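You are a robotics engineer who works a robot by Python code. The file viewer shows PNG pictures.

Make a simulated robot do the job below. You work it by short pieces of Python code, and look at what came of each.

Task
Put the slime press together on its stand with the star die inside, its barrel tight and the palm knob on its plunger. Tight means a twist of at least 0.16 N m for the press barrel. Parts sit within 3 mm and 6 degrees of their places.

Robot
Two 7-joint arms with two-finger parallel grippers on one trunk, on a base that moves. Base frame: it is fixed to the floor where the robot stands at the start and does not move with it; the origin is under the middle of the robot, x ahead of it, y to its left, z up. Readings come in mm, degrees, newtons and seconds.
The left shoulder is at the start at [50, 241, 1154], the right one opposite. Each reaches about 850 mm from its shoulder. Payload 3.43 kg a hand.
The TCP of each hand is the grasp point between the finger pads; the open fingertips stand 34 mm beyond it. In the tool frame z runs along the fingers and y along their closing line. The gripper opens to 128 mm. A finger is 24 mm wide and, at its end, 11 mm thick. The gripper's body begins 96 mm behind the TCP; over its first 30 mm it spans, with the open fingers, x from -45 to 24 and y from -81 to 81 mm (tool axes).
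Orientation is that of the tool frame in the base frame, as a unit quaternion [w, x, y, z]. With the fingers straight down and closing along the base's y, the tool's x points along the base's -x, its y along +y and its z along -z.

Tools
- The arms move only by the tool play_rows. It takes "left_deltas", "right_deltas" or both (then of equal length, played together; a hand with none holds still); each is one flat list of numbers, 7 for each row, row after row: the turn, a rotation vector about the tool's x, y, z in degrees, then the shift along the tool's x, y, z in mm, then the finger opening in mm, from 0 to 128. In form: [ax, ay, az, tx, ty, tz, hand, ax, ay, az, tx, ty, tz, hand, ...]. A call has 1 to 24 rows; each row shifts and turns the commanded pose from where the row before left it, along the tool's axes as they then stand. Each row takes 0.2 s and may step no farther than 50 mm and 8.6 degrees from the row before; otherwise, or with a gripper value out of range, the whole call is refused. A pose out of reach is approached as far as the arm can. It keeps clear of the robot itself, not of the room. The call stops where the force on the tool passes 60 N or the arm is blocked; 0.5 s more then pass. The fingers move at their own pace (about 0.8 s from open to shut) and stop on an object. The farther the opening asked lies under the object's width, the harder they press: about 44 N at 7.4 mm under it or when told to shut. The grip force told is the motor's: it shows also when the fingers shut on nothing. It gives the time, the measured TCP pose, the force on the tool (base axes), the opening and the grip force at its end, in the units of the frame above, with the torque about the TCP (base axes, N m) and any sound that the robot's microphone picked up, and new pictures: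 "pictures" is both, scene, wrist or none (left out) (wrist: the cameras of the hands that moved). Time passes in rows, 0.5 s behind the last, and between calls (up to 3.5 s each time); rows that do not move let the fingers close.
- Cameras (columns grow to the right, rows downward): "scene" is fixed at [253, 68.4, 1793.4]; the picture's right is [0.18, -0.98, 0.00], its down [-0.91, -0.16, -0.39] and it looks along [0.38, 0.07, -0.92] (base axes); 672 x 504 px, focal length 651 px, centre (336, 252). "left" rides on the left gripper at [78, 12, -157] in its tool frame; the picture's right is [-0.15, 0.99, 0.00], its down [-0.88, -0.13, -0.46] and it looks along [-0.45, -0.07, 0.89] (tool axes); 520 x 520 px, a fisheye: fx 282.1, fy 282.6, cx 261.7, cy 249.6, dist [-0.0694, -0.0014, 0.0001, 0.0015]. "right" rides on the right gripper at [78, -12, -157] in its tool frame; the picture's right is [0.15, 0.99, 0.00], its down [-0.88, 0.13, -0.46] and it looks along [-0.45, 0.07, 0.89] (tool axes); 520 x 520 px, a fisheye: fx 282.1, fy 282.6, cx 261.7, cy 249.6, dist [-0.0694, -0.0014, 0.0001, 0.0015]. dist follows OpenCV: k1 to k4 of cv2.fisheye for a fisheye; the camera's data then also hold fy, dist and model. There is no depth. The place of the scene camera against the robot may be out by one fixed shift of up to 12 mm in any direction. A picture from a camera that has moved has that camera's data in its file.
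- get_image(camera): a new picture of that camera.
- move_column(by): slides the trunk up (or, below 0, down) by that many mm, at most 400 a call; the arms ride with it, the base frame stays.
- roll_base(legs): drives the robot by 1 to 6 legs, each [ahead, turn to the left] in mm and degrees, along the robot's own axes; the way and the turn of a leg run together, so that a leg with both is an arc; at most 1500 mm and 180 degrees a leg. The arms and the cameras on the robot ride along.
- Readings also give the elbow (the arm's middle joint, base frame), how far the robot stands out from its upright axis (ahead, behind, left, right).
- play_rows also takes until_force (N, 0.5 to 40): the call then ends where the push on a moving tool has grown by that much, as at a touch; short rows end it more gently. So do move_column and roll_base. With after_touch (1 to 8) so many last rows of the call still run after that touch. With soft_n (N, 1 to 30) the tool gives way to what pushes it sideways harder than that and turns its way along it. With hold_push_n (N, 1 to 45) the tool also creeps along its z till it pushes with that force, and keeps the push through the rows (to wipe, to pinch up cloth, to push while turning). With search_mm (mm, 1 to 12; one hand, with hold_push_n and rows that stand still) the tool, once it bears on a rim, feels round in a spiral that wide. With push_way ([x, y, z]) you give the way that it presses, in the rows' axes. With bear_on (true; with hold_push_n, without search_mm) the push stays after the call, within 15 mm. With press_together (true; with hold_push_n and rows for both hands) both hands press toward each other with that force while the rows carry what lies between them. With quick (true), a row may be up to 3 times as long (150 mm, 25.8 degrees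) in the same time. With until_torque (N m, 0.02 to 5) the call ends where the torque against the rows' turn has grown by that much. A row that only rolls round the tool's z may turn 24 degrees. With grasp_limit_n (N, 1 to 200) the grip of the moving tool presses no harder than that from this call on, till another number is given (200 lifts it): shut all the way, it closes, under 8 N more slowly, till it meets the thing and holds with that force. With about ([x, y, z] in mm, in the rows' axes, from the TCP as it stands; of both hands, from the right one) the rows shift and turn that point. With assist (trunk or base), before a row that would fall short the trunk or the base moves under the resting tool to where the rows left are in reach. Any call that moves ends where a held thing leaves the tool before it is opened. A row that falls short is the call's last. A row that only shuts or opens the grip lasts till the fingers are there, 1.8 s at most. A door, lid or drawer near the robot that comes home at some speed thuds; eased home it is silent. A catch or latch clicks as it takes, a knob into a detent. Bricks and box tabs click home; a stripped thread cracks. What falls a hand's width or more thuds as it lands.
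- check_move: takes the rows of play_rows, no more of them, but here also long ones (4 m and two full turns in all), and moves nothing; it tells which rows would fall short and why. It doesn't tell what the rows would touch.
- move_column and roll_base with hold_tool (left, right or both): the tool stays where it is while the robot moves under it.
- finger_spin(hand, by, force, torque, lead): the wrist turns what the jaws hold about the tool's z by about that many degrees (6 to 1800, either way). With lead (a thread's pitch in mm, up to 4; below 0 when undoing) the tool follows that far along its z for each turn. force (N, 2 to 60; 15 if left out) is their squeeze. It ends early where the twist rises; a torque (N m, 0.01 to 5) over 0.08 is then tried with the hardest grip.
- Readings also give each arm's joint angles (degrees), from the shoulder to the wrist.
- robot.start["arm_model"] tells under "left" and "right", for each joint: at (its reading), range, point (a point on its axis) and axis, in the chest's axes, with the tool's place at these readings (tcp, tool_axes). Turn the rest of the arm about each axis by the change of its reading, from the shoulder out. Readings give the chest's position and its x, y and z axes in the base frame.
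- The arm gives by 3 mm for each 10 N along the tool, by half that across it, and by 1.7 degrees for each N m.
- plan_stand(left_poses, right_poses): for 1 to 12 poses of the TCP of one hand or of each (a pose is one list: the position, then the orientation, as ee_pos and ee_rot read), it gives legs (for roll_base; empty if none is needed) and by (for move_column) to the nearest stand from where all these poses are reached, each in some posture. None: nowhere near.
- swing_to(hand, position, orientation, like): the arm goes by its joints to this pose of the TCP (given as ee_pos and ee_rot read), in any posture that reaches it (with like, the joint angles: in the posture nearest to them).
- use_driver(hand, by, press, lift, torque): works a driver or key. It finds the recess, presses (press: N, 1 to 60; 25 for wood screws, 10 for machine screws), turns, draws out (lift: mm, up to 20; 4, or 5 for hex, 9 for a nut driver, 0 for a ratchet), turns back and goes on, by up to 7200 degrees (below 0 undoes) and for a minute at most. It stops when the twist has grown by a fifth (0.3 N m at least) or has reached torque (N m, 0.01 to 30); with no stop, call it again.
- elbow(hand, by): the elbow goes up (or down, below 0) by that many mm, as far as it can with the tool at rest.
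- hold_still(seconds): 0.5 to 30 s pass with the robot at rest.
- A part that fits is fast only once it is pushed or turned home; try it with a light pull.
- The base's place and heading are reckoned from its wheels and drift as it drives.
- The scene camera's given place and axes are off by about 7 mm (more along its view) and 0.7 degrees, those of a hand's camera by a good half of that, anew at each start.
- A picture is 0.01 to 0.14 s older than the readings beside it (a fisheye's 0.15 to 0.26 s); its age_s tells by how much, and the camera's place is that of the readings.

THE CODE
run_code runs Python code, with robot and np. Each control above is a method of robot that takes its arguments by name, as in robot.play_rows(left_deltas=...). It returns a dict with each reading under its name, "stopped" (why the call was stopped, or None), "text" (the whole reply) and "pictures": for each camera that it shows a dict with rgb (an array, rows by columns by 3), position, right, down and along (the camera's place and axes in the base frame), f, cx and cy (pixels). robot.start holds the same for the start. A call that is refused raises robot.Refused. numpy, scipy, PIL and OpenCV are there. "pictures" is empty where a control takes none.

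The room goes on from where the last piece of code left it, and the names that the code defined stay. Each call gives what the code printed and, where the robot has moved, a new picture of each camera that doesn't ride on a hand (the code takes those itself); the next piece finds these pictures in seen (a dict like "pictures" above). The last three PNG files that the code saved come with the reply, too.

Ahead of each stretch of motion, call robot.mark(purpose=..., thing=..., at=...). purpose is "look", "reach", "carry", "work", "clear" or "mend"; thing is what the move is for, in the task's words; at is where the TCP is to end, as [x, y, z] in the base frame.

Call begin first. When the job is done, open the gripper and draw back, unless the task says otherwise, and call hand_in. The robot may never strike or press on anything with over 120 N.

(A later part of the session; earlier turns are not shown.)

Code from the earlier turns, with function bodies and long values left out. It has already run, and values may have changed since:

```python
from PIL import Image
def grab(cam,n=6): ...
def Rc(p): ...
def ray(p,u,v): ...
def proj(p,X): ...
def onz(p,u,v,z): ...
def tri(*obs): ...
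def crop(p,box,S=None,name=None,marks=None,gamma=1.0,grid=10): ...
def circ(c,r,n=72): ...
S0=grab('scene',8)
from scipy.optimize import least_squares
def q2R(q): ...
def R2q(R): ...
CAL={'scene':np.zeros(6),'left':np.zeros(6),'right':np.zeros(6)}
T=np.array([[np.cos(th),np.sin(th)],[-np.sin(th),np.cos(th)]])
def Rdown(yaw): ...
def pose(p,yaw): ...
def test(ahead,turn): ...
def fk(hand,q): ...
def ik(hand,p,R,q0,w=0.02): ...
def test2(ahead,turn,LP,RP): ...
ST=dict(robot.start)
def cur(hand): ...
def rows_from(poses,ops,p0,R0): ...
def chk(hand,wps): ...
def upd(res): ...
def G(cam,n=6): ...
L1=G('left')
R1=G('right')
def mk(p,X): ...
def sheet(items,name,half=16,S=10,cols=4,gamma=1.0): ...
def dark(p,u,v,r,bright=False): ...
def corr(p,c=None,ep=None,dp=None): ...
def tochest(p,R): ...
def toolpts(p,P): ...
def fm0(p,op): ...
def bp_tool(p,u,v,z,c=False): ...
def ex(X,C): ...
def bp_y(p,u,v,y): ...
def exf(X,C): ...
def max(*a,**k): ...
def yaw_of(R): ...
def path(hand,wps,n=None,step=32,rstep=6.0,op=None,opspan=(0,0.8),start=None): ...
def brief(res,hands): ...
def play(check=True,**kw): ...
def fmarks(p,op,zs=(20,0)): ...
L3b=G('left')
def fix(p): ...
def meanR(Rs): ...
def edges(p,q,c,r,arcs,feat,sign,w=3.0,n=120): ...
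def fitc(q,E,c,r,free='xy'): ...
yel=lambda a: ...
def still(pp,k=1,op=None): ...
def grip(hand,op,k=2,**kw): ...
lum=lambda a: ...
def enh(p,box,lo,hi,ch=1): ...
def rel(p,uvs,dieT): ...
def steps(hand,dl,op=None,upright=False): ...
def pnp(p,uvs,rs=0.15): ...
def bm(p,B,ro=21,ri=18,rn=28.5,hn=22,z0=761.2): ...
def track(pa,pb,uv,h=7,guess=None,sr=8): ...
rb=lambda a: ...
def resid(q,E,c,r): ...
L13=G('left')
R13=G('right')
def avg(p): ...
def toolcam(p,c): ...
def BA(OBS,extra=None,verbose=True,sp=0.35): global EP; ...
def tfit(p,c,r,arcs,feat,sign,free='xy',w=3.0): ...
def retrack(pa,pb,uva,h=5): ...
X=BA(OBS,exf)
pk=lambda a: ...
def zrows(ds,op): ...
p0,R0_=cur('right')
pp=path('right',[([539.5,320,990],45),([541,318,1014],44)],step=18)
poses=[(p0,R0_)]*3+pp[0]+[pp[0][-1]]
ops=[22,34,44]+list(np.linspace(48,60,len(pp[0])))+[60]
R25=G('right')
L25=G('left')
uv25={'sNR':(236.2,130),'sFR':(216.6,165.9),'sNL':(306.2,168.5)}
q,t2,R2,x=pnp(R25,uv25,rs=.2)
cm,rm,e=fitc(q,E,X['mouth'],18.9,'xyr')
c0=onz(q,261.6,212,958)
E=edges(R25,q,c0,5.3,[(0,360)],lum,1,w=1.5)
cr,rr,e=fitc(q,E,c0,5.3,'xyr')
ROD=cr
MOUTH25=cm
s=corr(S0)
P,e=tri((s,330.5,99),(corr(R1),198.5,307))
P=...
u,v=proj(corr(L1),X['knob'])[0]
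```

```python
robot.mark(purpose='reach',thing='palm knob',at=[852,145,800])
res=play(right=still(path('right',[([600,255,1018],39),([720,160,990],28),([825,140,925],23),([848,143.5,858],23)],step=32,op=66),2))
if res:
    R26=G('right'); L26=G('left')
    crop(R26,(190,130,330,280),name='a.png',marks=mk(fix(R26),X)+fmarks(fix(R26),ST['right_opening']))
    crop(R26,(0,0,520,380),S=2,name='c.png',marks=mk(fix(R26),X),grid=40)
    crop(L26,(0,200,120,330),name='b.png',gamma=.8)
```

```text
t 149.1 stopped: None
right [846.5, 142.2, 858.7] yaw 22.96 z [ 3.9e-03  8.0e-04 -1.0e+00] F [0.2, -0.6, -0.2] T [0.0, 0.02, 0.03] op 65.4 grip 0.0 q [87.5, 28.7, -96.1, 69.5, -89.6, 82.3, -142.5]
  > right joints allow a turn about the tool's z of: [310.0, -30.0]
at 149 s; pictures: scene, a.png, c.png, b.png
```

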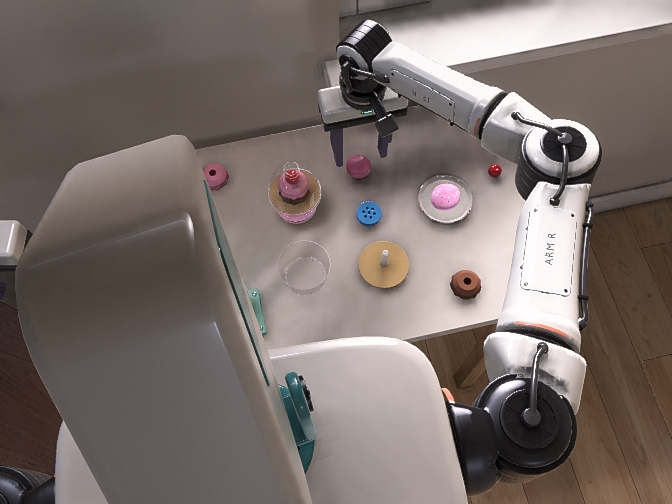

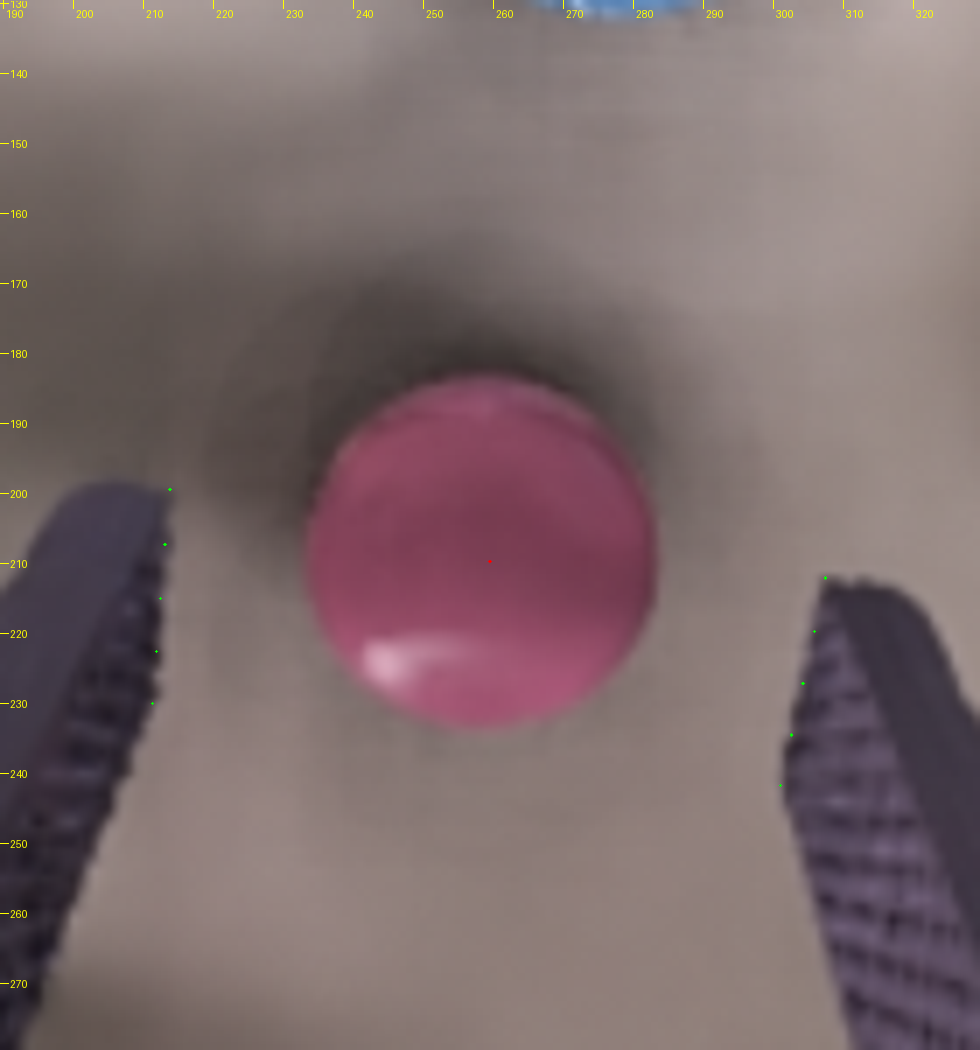

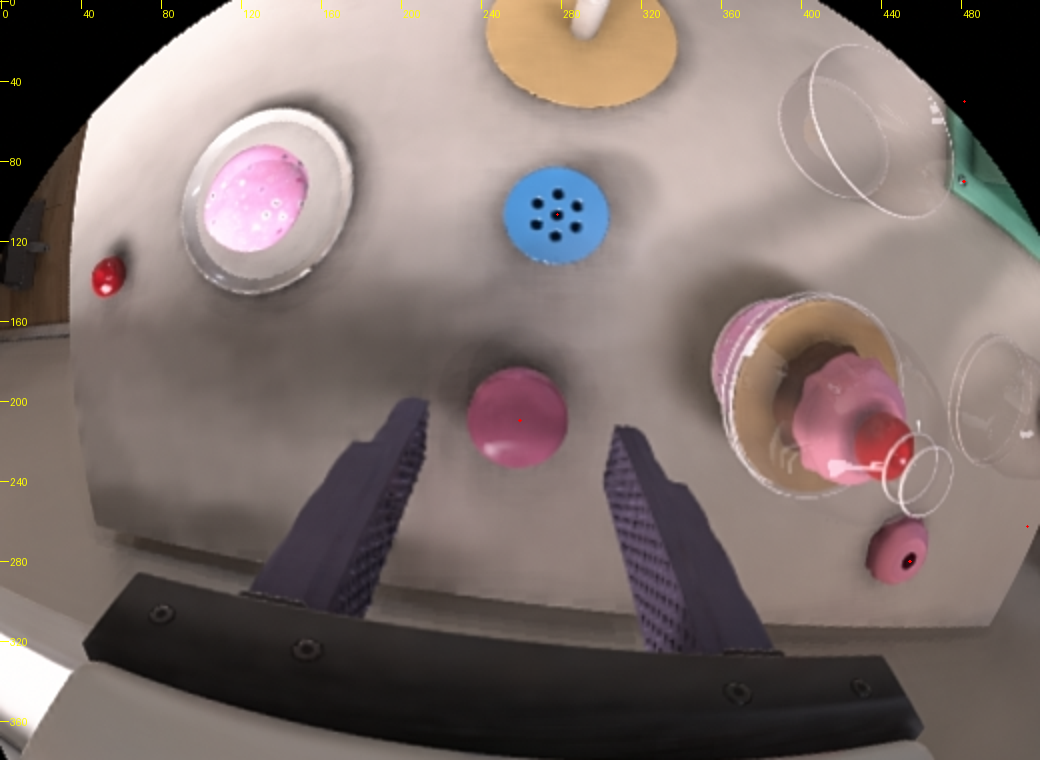

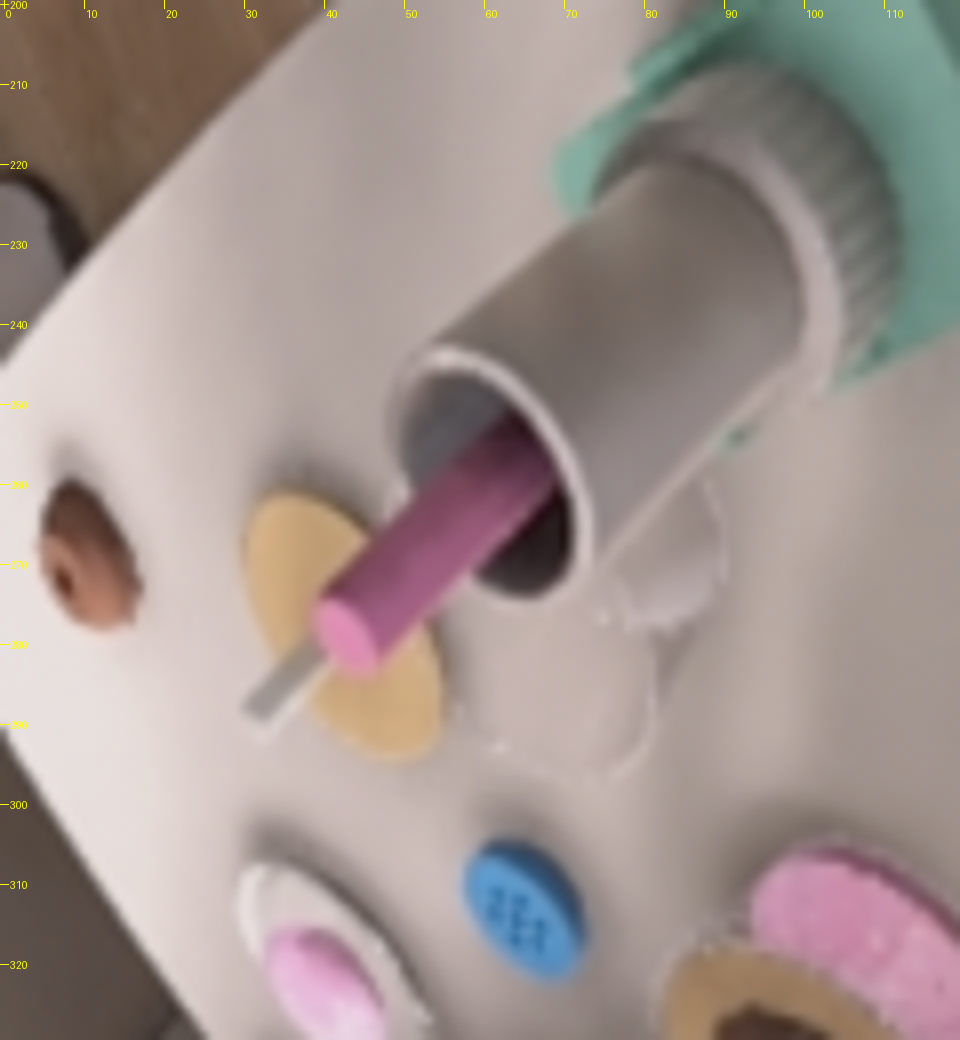

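```python
q26,t2,R2,x=pnp(R26,{'blue':dark(R26,278,107,4.5)[1:],'pinkh':dark(R26,454.5,280,6)[1:],'sFR':(481,89.5)},rs=.15); print(x.round(2),t2)
views=[(R26,q26),(R1,corr(R1)),(S0,corr(S0))]
K=np.array([851.,144.5,785.]); r_=20.5; zl=772
for it in range(2):
    Es=[]
    for (p,q),far,near in zip(views,([(10,170)],[(20,190)],[(190,350)]),([(215,325)],[(250,350)],[(40,140)])):
        Es.append((edges(p,q,K,r_,far,pk,1,w=2.5),edges(p,q,np.r_[K[:2],zl],r_,near,pk,1,w=2.5)))
    def f(y):
        out=[]
        for (p,q),(Ef,En),w in zip(views,Es,(1,.6,.5)):
            out+=[w*resid(q,Ef,y[:3],y[3]),w*resid(q,En,np.r_[y[:2],y[4]],y[3])]
        return np.concatenate(out)
    s=least_squares(f,np.r_[K,r_,zl],loss='soft_l1',f_scale=.3); K,r_,zl=s.x[:3],s.x[3],s.x[4]; print(s.x.round(2))
ims=[crop(p,(int(u)-h,int(v)-h,int(u)+h,int(v)+h),S=400//(2*h),marks=[(proj(q,circ(K,r_)),(255,255,0)),(proj(q,circ([K[0],K[1],zl],r_)),(0,255,255))]) for (p,q),h in zip(views,(33,20,20)) for u,v in proj(q,K)]
o=Image.new('RGB',(1200,400)); [o.paste(im,(400*i,0)) for i,im in enumerate(ims)]; o.save('a.png')
print('knob in tool',R2.T@(K-t2))
ql,_,_,x=pnp(L26,retrack(L13,L26,{'sNL':(131.2,180.7),'sFL':(148.5,215.5),'green':(186.15,200.6)}))
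q25=pnp(R25,uv25,rs=.2)[0]; print('rod top',tri((q25,*proj(q25,ROD)[0]),(ql,42.7,279.2)),ROD)
```

```text
[-0.52 -0.08  0.5   0.04 -0.03 -0.11] [846.11590171 142.09296666 859.25766076]
[852.99 145.03 785.07  21.79 776.16]
[852.95 145.01 785.16  21.73 776.13]
knob in tool [-7.09163771e+00  5.60523545e-02  7.41267430e+01]
rod top (array([539.3, 320.6, 959.8]), [0.2, 0.2]) [539.5442197  321.09450816 958.        ]
at 149 s; pictures: a.png
```

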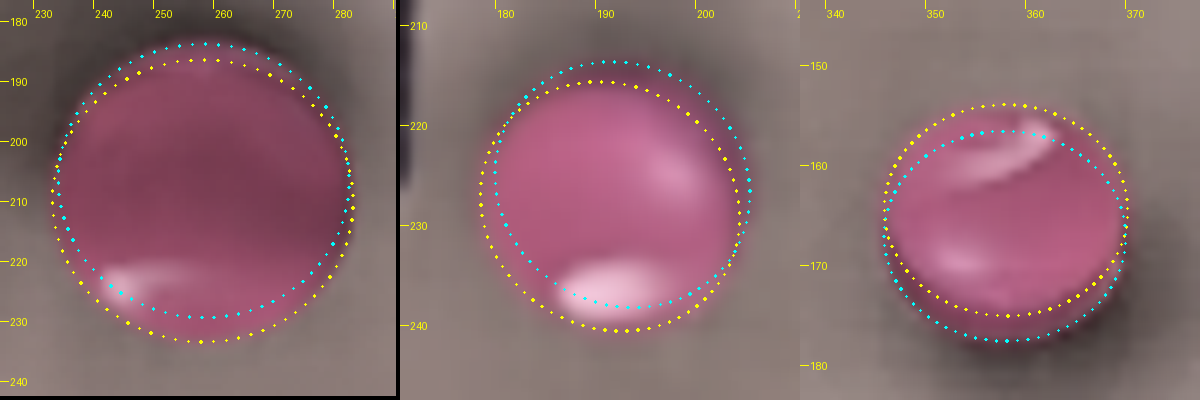

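```python
p0,R0_=cur('right'); kt=R2.T@(K-t2); tg=p0+R0_@np.array([kt[0]+0.3,kt[1],kt[2]]); tg[2]=800.5; print(tg)
robot.mark(purpose='reach',thing='palm knob',at=[float(v) for v in tg.round()])
res=play(right=still(path('right',[(tg+[-0.3,0,28],23),(tg,23)],op=58,step=13),2),until_force=12)
R27=G('right'); qt=toolcam(R27,CAL['right'])
c,r2,e,E,_=tfit(R27,np.array([0,0,R27['tcp'][2]-785.1]),21.75,[(20,160)],pk,1,'xy',w=3); print(c,r2,e)
crop(R27,(190,160,330,290),name='a.png',marks=[(proj(qt,circ(c,21.75)),(255,255,0)),(proj(qt,circ(c+[0,0,9],21.75)),(0,255,255))]+fmarks(fix(R27),ST['right_opening']),gamma=.8)
```

```text
[853.02238761 144.95961464 800.5       ]
t 152.2 stopped: None
right [852.7, 145.0, 801.4] yaw 23.07 z [-2.e-03 -4.e-04 -1.e+00] F [-0.1, -0.9, 0.1] T [-0.04, 0.0, 0.03] op 58.7 grip 0.1 q [81.8, 25.6, -97.4, 63.0, -91.7, 77.0, -145.3]
  > right joints allow a turn about the tool's z of: [320.0, -20.0]
[-1.01306265  0.70299913 16.3       ] 21.75 0.1406342550853381
at 152 s; pictures: scene, a.png
```

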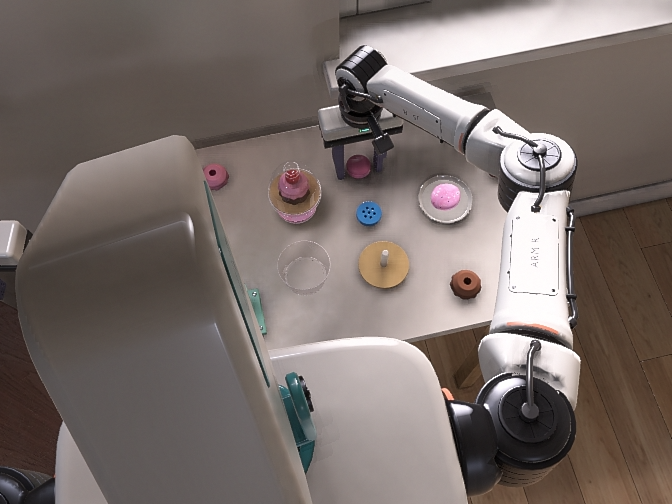

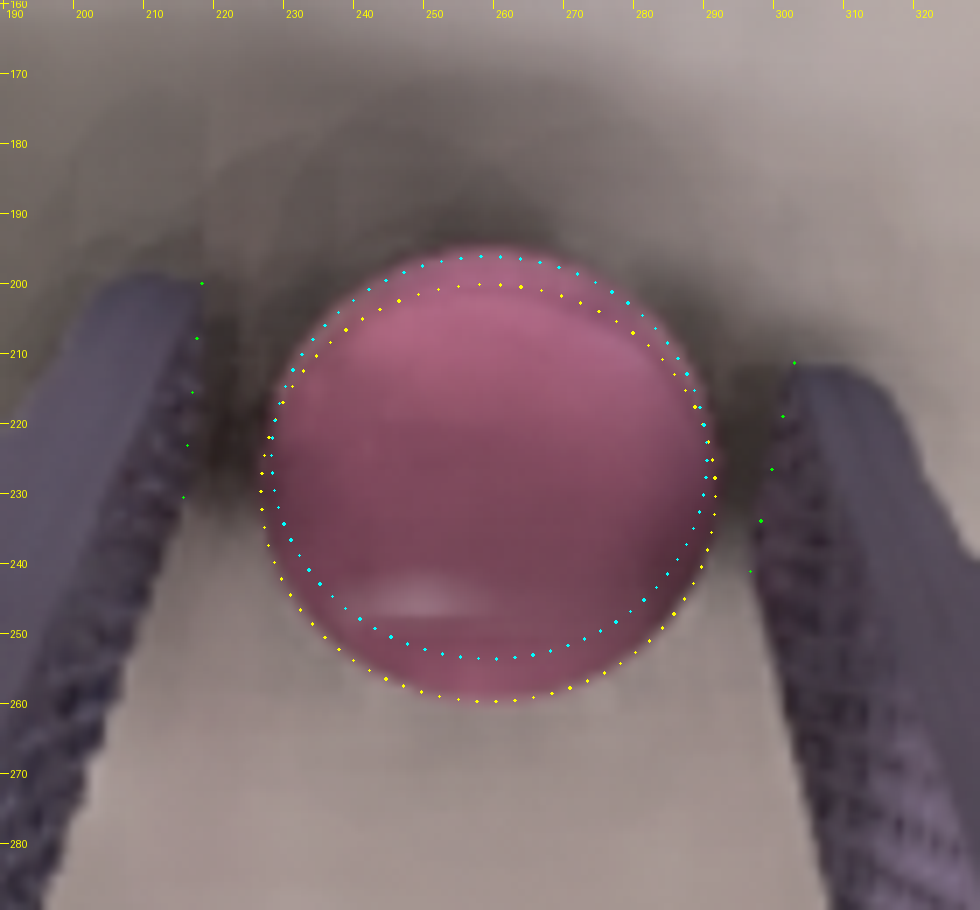

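```python
res=grip('right',32,1)
assert 38<ST['right_opening']<47,'no knob'
R28=G('right')
robot.mark(purpose='carry',thing='palm knob',at=[539,321,985])
res=play(right=still(path('right',[([849,144,855],23),([820,142,935],23),([720,165,1005],29),([600,262,1030],40),([539,320.6,1016],44)],step=32),2))
if res:
    R29=G('right'); L29=G('left')
    crop(R29,(190,110,330,280),name='a.png',gamma=.9)
    crop(L29,(0,220,110,340),name='b.png',gamma=.8)
```

```text
t 152.9 stopped: None
right [852.7, 145.0, 801.4] yaw 23.07 z [ 0.  0. -1.] F [0.0, 0.1, 0.2] T [0.02, -0.02, 0.0] op 41.9 grip 40.9 q [81.8, 25.6, -97.4, 63.0, -91.7, 77.0, -145.3]
  > right joints allow a turn about the tool's z of: [320.0, -20.0]
t 157.1 stopped: None
right [540.0, 323.0, 1016.4] yaw 43.79 z [ 0.  0. -1.] F [1.0, -0.5, -0.5] T [-0.02, 0.0, -0.01] op 41.9 grip 41.4 q [103.9, -0.2, -84.5, 94.1, -75.6, 94.3, -108.8]
  > right joints allow a turn about the tool's z of: [310.0, -60.0]
at 157 s; pictures: scene, a.png, b.png
```

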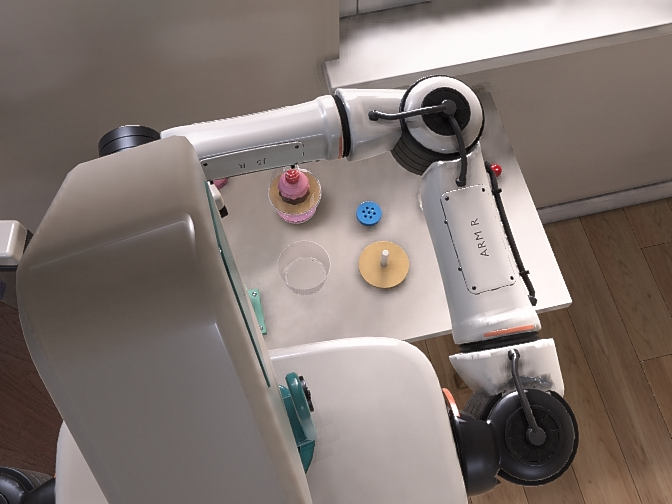

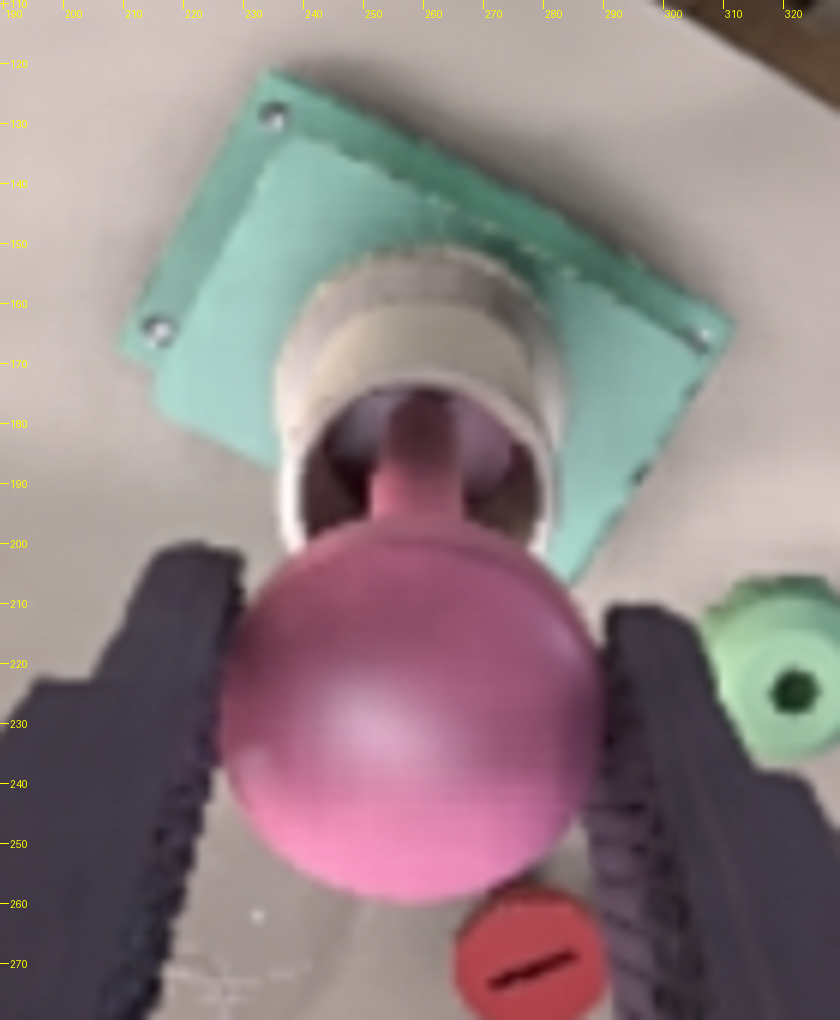

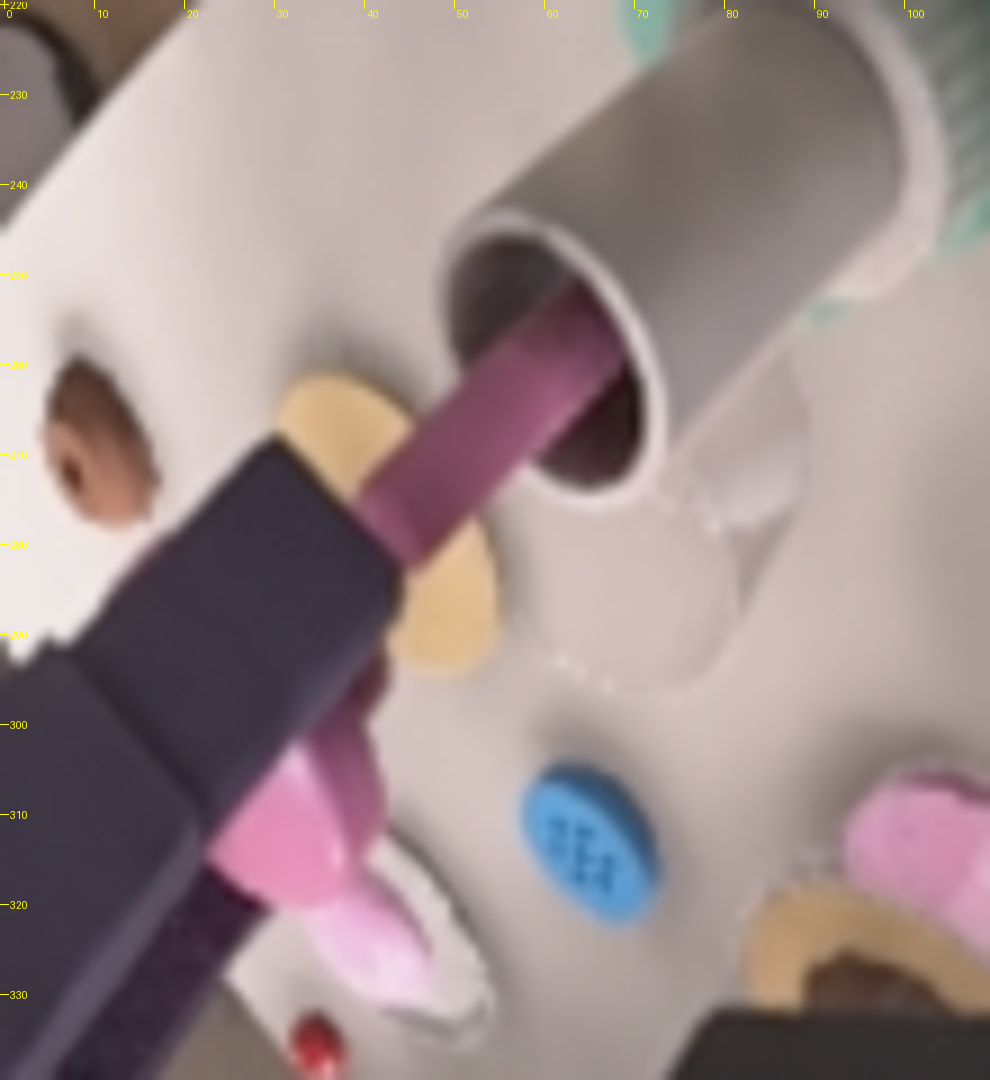

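```python
RODT=np.array([539.4,320.8,959.0])
def knobrel(p,pl,uvs):
    q,t2,R2,x=pnp(p,uvs,rs=.2); print('pnp',x.round(2),t2.round(1),R2[:,2].round(4),[(proj(q,X[n])[0]-v).round(1).tolist() for n,v in uvs.items()])
    E=edges(p,q,X['mouth'],19,[(185,245),(295,350)],lum,-1,w=2.5); cm,rm,e=fitc(q,E,X['mouth'],18.9,'xy'); print('mouth vs R25',(cm-MOUTH25).round(2),round(e,2),len(E))
    c,r2,e,E,qt=tfit(p,np.array([0,0,16.3]),21.75,[(30,55),(85,150)],pk,1,'xy',w=3); print('knob top rim',c.round(2),round(e,2))
    c3,r3,e,E,qt=tfit(p,np.array([0,0,27.8]),21.75,[(215,245),(300,325)],pk,1,'xy',w=3); print('knob low rim',c3.round(2),round(e,2))
    kb=t2+R2@np.array([c[0],c[1],39.9]); print('rod - knob bottom',(RODT-kb).round(2))
    ql=pnp(pl,retrack(L13,pl,{'sNL':(131.2,180.7),'sFL':(148.5,215.5),'green':(186.15,200.6)}))[0]
    crop(p,(215,155,305,275),name='a.png',S=9,marks=[(proj(qt,circ(c,21.75)),(255,255,0)),(proj(qt,circ(c+[0,0,11.5],21.75)),(0,255,255)),(proj(q,circ(cm,18.9)),(0,255,0)),(proj(q,circ(RODT,6.5)),(0,0,255)),(proj(q,circ(RODT-[0,0,25],6.5)),(0,0,255))])
    crop(pl,(0,255,70,330),name='b.png',gamma=.8,marks=[(proj(ql,circ(RODT,6.5)),(0,0,255)),(proj(ql,circ(kb+[0,0,23.6],21.75)),(255,255,0)),(proj(ql,circ(kb+[0,0,12.1],21.75)),(0,255,255)),(proj(ql,circ(kb,12)),(0,255,0))])
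    return kb,cm,c
uv29={k:track(R25,R29,v,h=5)[0] for k,v in uv25.items()}; print(uv29)
kb,cm,KT=knobrel(R29,L29,uv29)
```

```text
{'sNR': (235.2, 128.75), 'sFR': (215.6, 164.4), 'sNL': (304.2, 166.5)}
pnp [-0.39 -0.59  1.32 -0.03  0.03  0.14] [ 539.4  322.4 1017.7] [-5.e-04 -5.e-04 -1.e+00] [[-0.2, -0.0], [0.0, -0.0], [0.2, 0.0]]
mouth vs R25 [-0.15  0.31  0.  ] 0.2 39
knob top rim [-1.06 -0.22 16.3 ] 0.07
knob low rim [-1.03 -0.03 27.8 ] 0.07
rod - knob bottom [ -0.9   -2.21 -18.77]
at 157 s; pictures: a.png, b.png
```

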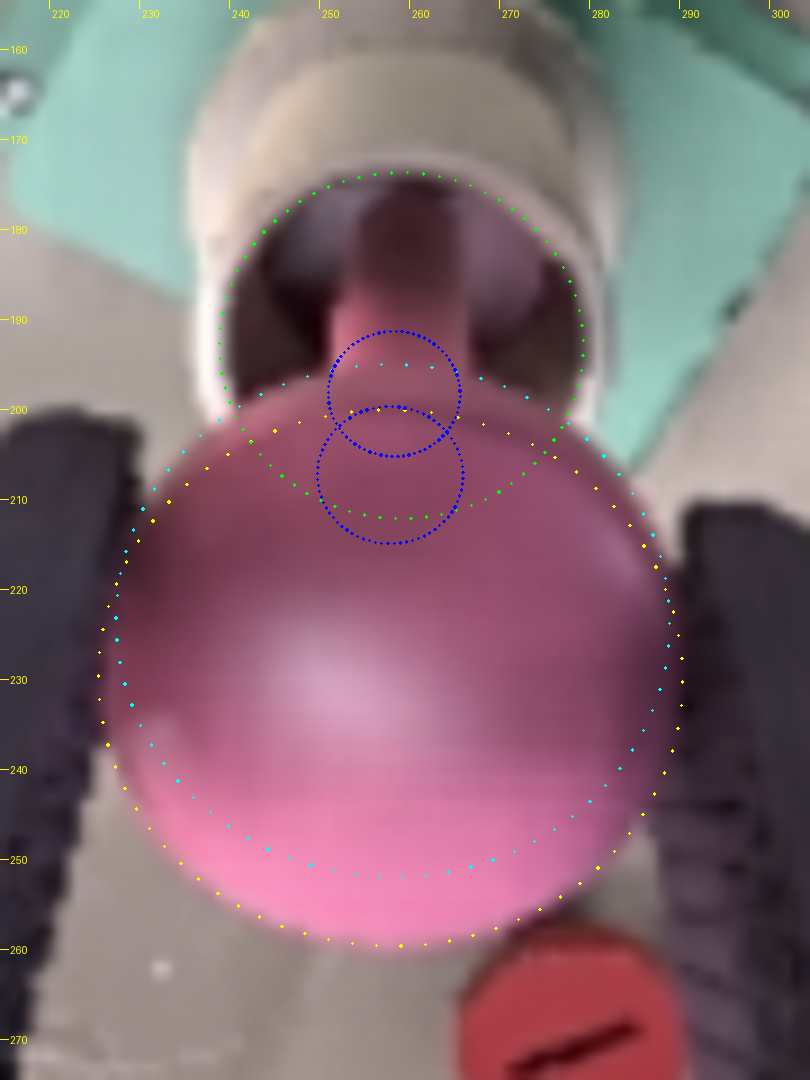

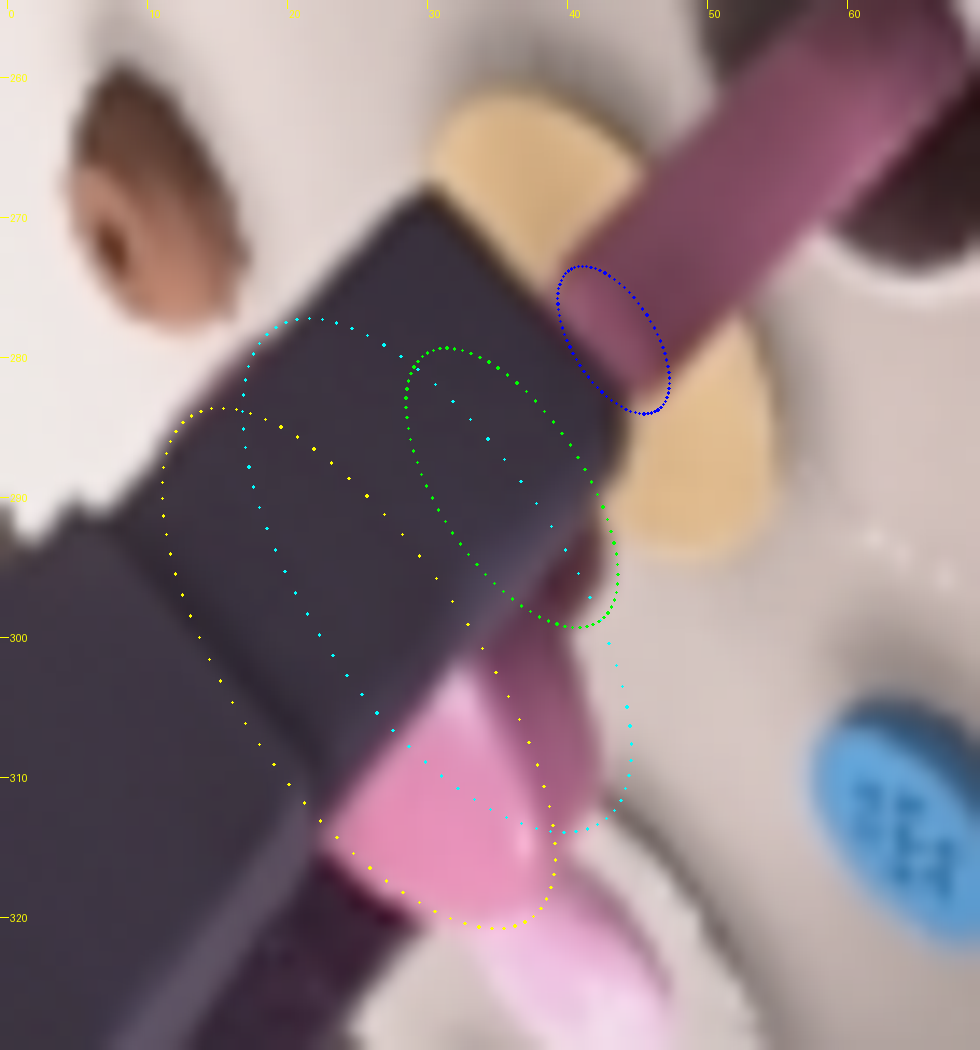

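```python
res=play(right=steps('right',[[-.4,-.7,-3],[-.4,-.7,-4.5],[-.2,-.5,-4],[0,0,-2.5],[0,0,-1],[0,0,0],[0,0,0]]),until_force=5)
R30=G('right'); L30=G('left')
uv30=retrack(R29,R30,uv29); print(uv30)
kb,cm,KT=knobrel(R30,L30,uv30)
```

```text
t 158.7 stopped: None
right [539.1, 319.4, 1000.1] yaw 43.79 z [ 0.  0. -1.] F [-0.7, -0.2, 0.3] T [0.01, 0.04, 0.02] op 41.9 grip 41.6 q [102.5, 0.2, -85.8, 95.7, -77.0, 92.9, -108.0]
  > right joints allow a turn about the tool's z of: [310.0, -60.0]
{'sNR': (233.95, 131.0), 'sFR': (213.85, 168.15), 'sNL': (306.2, 170.25)}
pnp [-0.69  0.61  0.33  0.05  0.05  0.04] [ 538.2  320.2 1000.4] [-8.e-04  8.e-04 -1.e+00] [[-0.0, -0.1], [0.0, 0.0], [0.0, 0.0]]
mouth vs R25 [ 0.01 -0.08  0.  ] 0.24 39
knob top rim [-1.07 -0.22 16.3 ] 0.08
knob low rim [-9.30e-01 -2.00e-02  2.78e+01] 0.09
rod - knob bottom [ 0.27  0.01 -1.53]
at 159 s; pictures: scene, a.png, b.png
```

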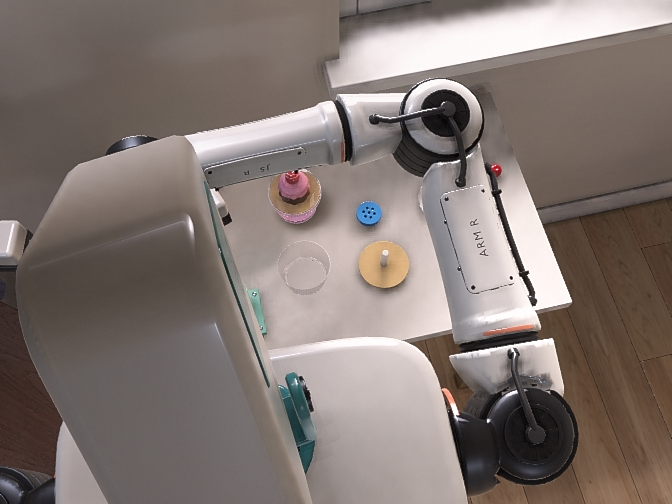

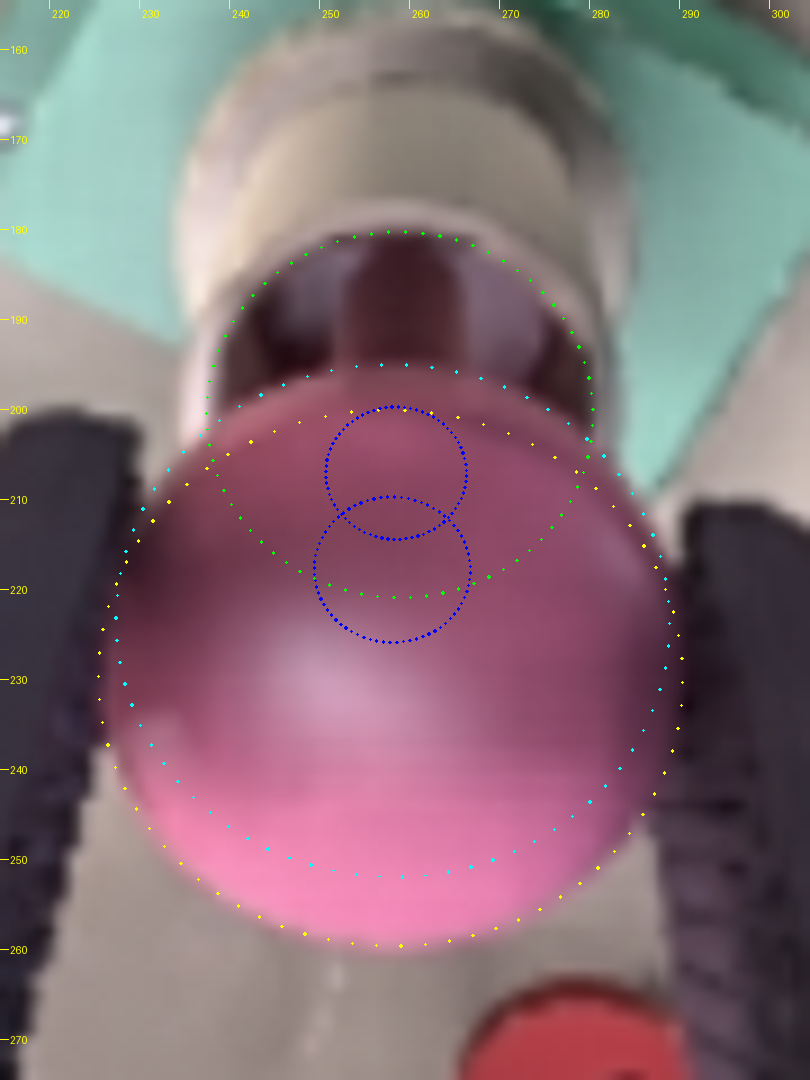

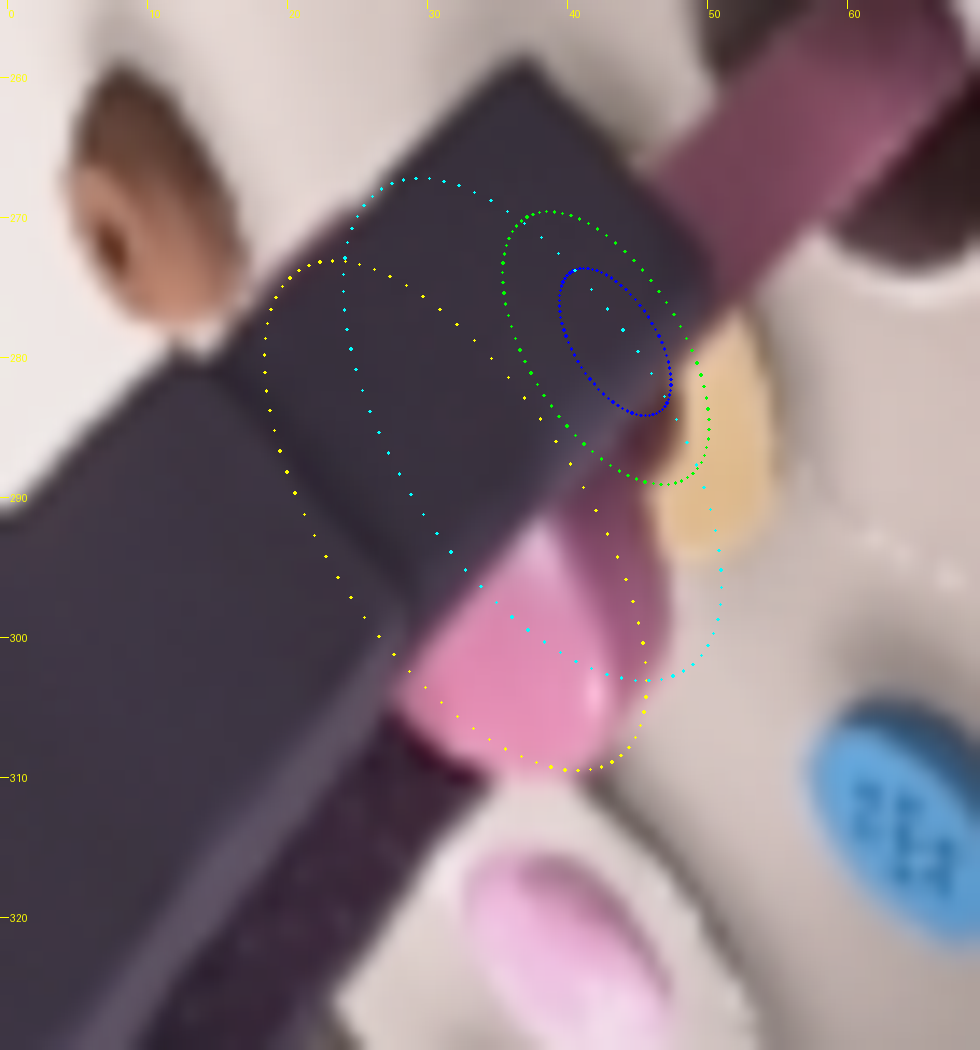

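```python
res=play(right=steps('right',[[.6,.4,-1]]+[[0,0,-1.5]]*17),until_force=7)
R31=G('right'); L31=G('left')
crop(R31,(190,110,330,280),name='a.png',gamma=.9)
crop(L31,(0,230,100,330),name='b.png',gamma=.8)
c,r2,e,E,qt=tfit(R31,np.array([0,0,16.3]),21.75,[(30,55),(85,150)],pk,1,'xy',w=3); print('knob top rim',c.round(2),round(e,2))
```

```text
t 161.8 stopped: stopped in row 13 (right hand): the force on the tool changed by as much as was asked; the commanded pose now lies on the row's line, as far along as the tool got
right [538.7, 320.2, 988.6] yaw 43.79 z [ 0.  0. -1.] F [0.3, 0.4, 0.3] T [0.02, -0.01, -0.02] op 41.9 grip 41.0 q [101.3, 0.3, -86.9, 96.2, -78.4, 91.8, -107.8]
  > right joints allow a turn about the tool's z of: [310.0, -60.0]
  > heard: snap
  > stopped in row 13 (right hand): the force on the tool changed by as much as was asked; the commanded pose now lies on the row's line, as far along as the tool got
knob top rim [-1.04 -0.29 16.3 ] 0.07
at 162 s; pictures: scene, a.png, b.png
```

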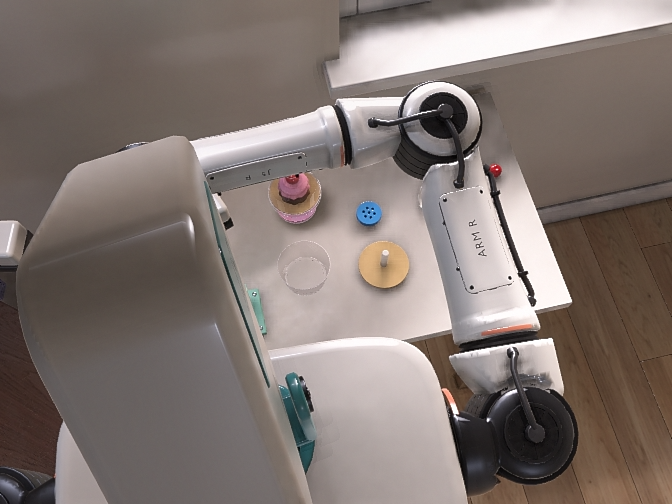

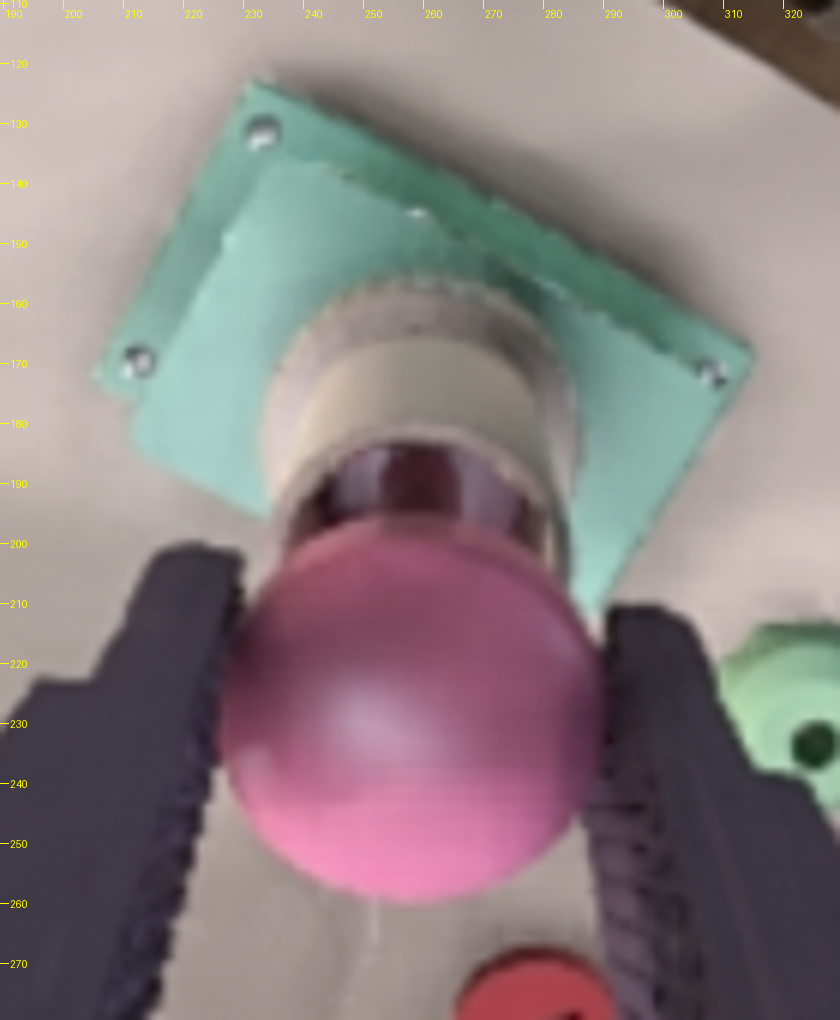

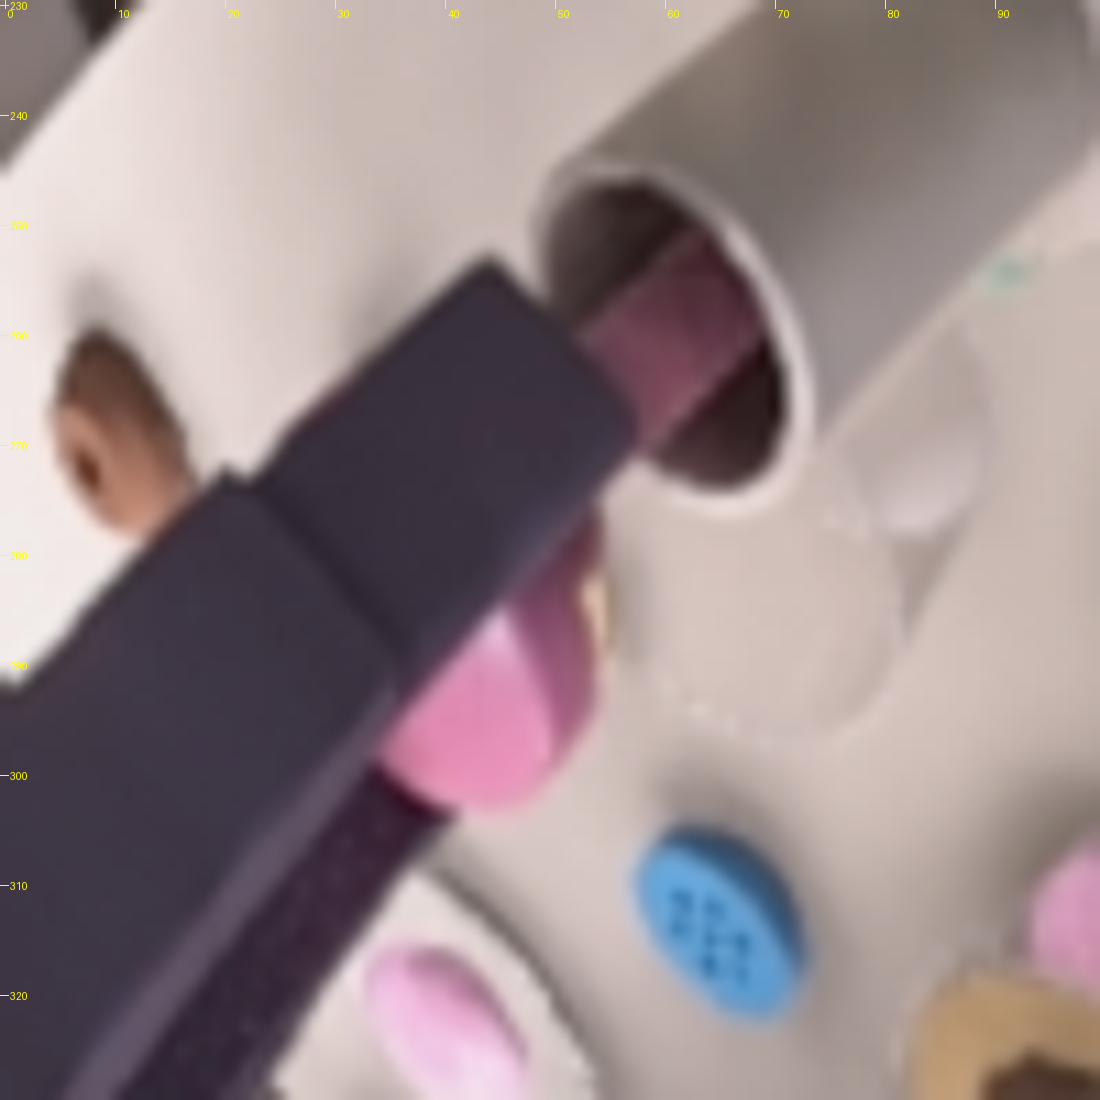

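```python
robot.mark(purpose='work',thing='palm knob',at=[539,320,986])
res=upd(robot.play_rows(right_deltas=[0,0,0,0,0,0,32.]*7,hold_push_n=16)); brief(res,['right'])
R32=G('right'); L32=G('left')
crop(R32,(190,110,330,280),name='a.png',gamma=.9)
crop(L32,(0,230,100,330),name='b.png',gamma=.8)
c,r2,e,E,qt=tfit(R32,np.array([0,0,16.3]),21.75,[(30,55),(85,150)],pk,1,'xy',w=3); print('knob top rim',c.round(2),round(e,2))
print(track(L31,L32,(46,298),h=6),track(L31,L32,(131.2,180.5)))
```

```text
t 163.3 stopped: None
right [538.5, 320.4, 988.2] yaw 43.79 z [ 1.9e-03  7.0e-04 -1.0e+00] F [0.3, -0.9, 15.3] T [-0.13, -0.04, -0.01] op 41.9 grip 42.2 q [101.2, 0.2, -87.0, 96.1, -78.5, 91.8, -107.8]
  > right joints allow a turn about the tool's z of: [310.0, -60.0]
knob top rim [-1.06 -0.25 16.3 ] 0.07
((46.75, 298.0), 0.99) ((131.45, 180.5), 0.98)
at 163 s; pictures: scene, a.png, b.png
```

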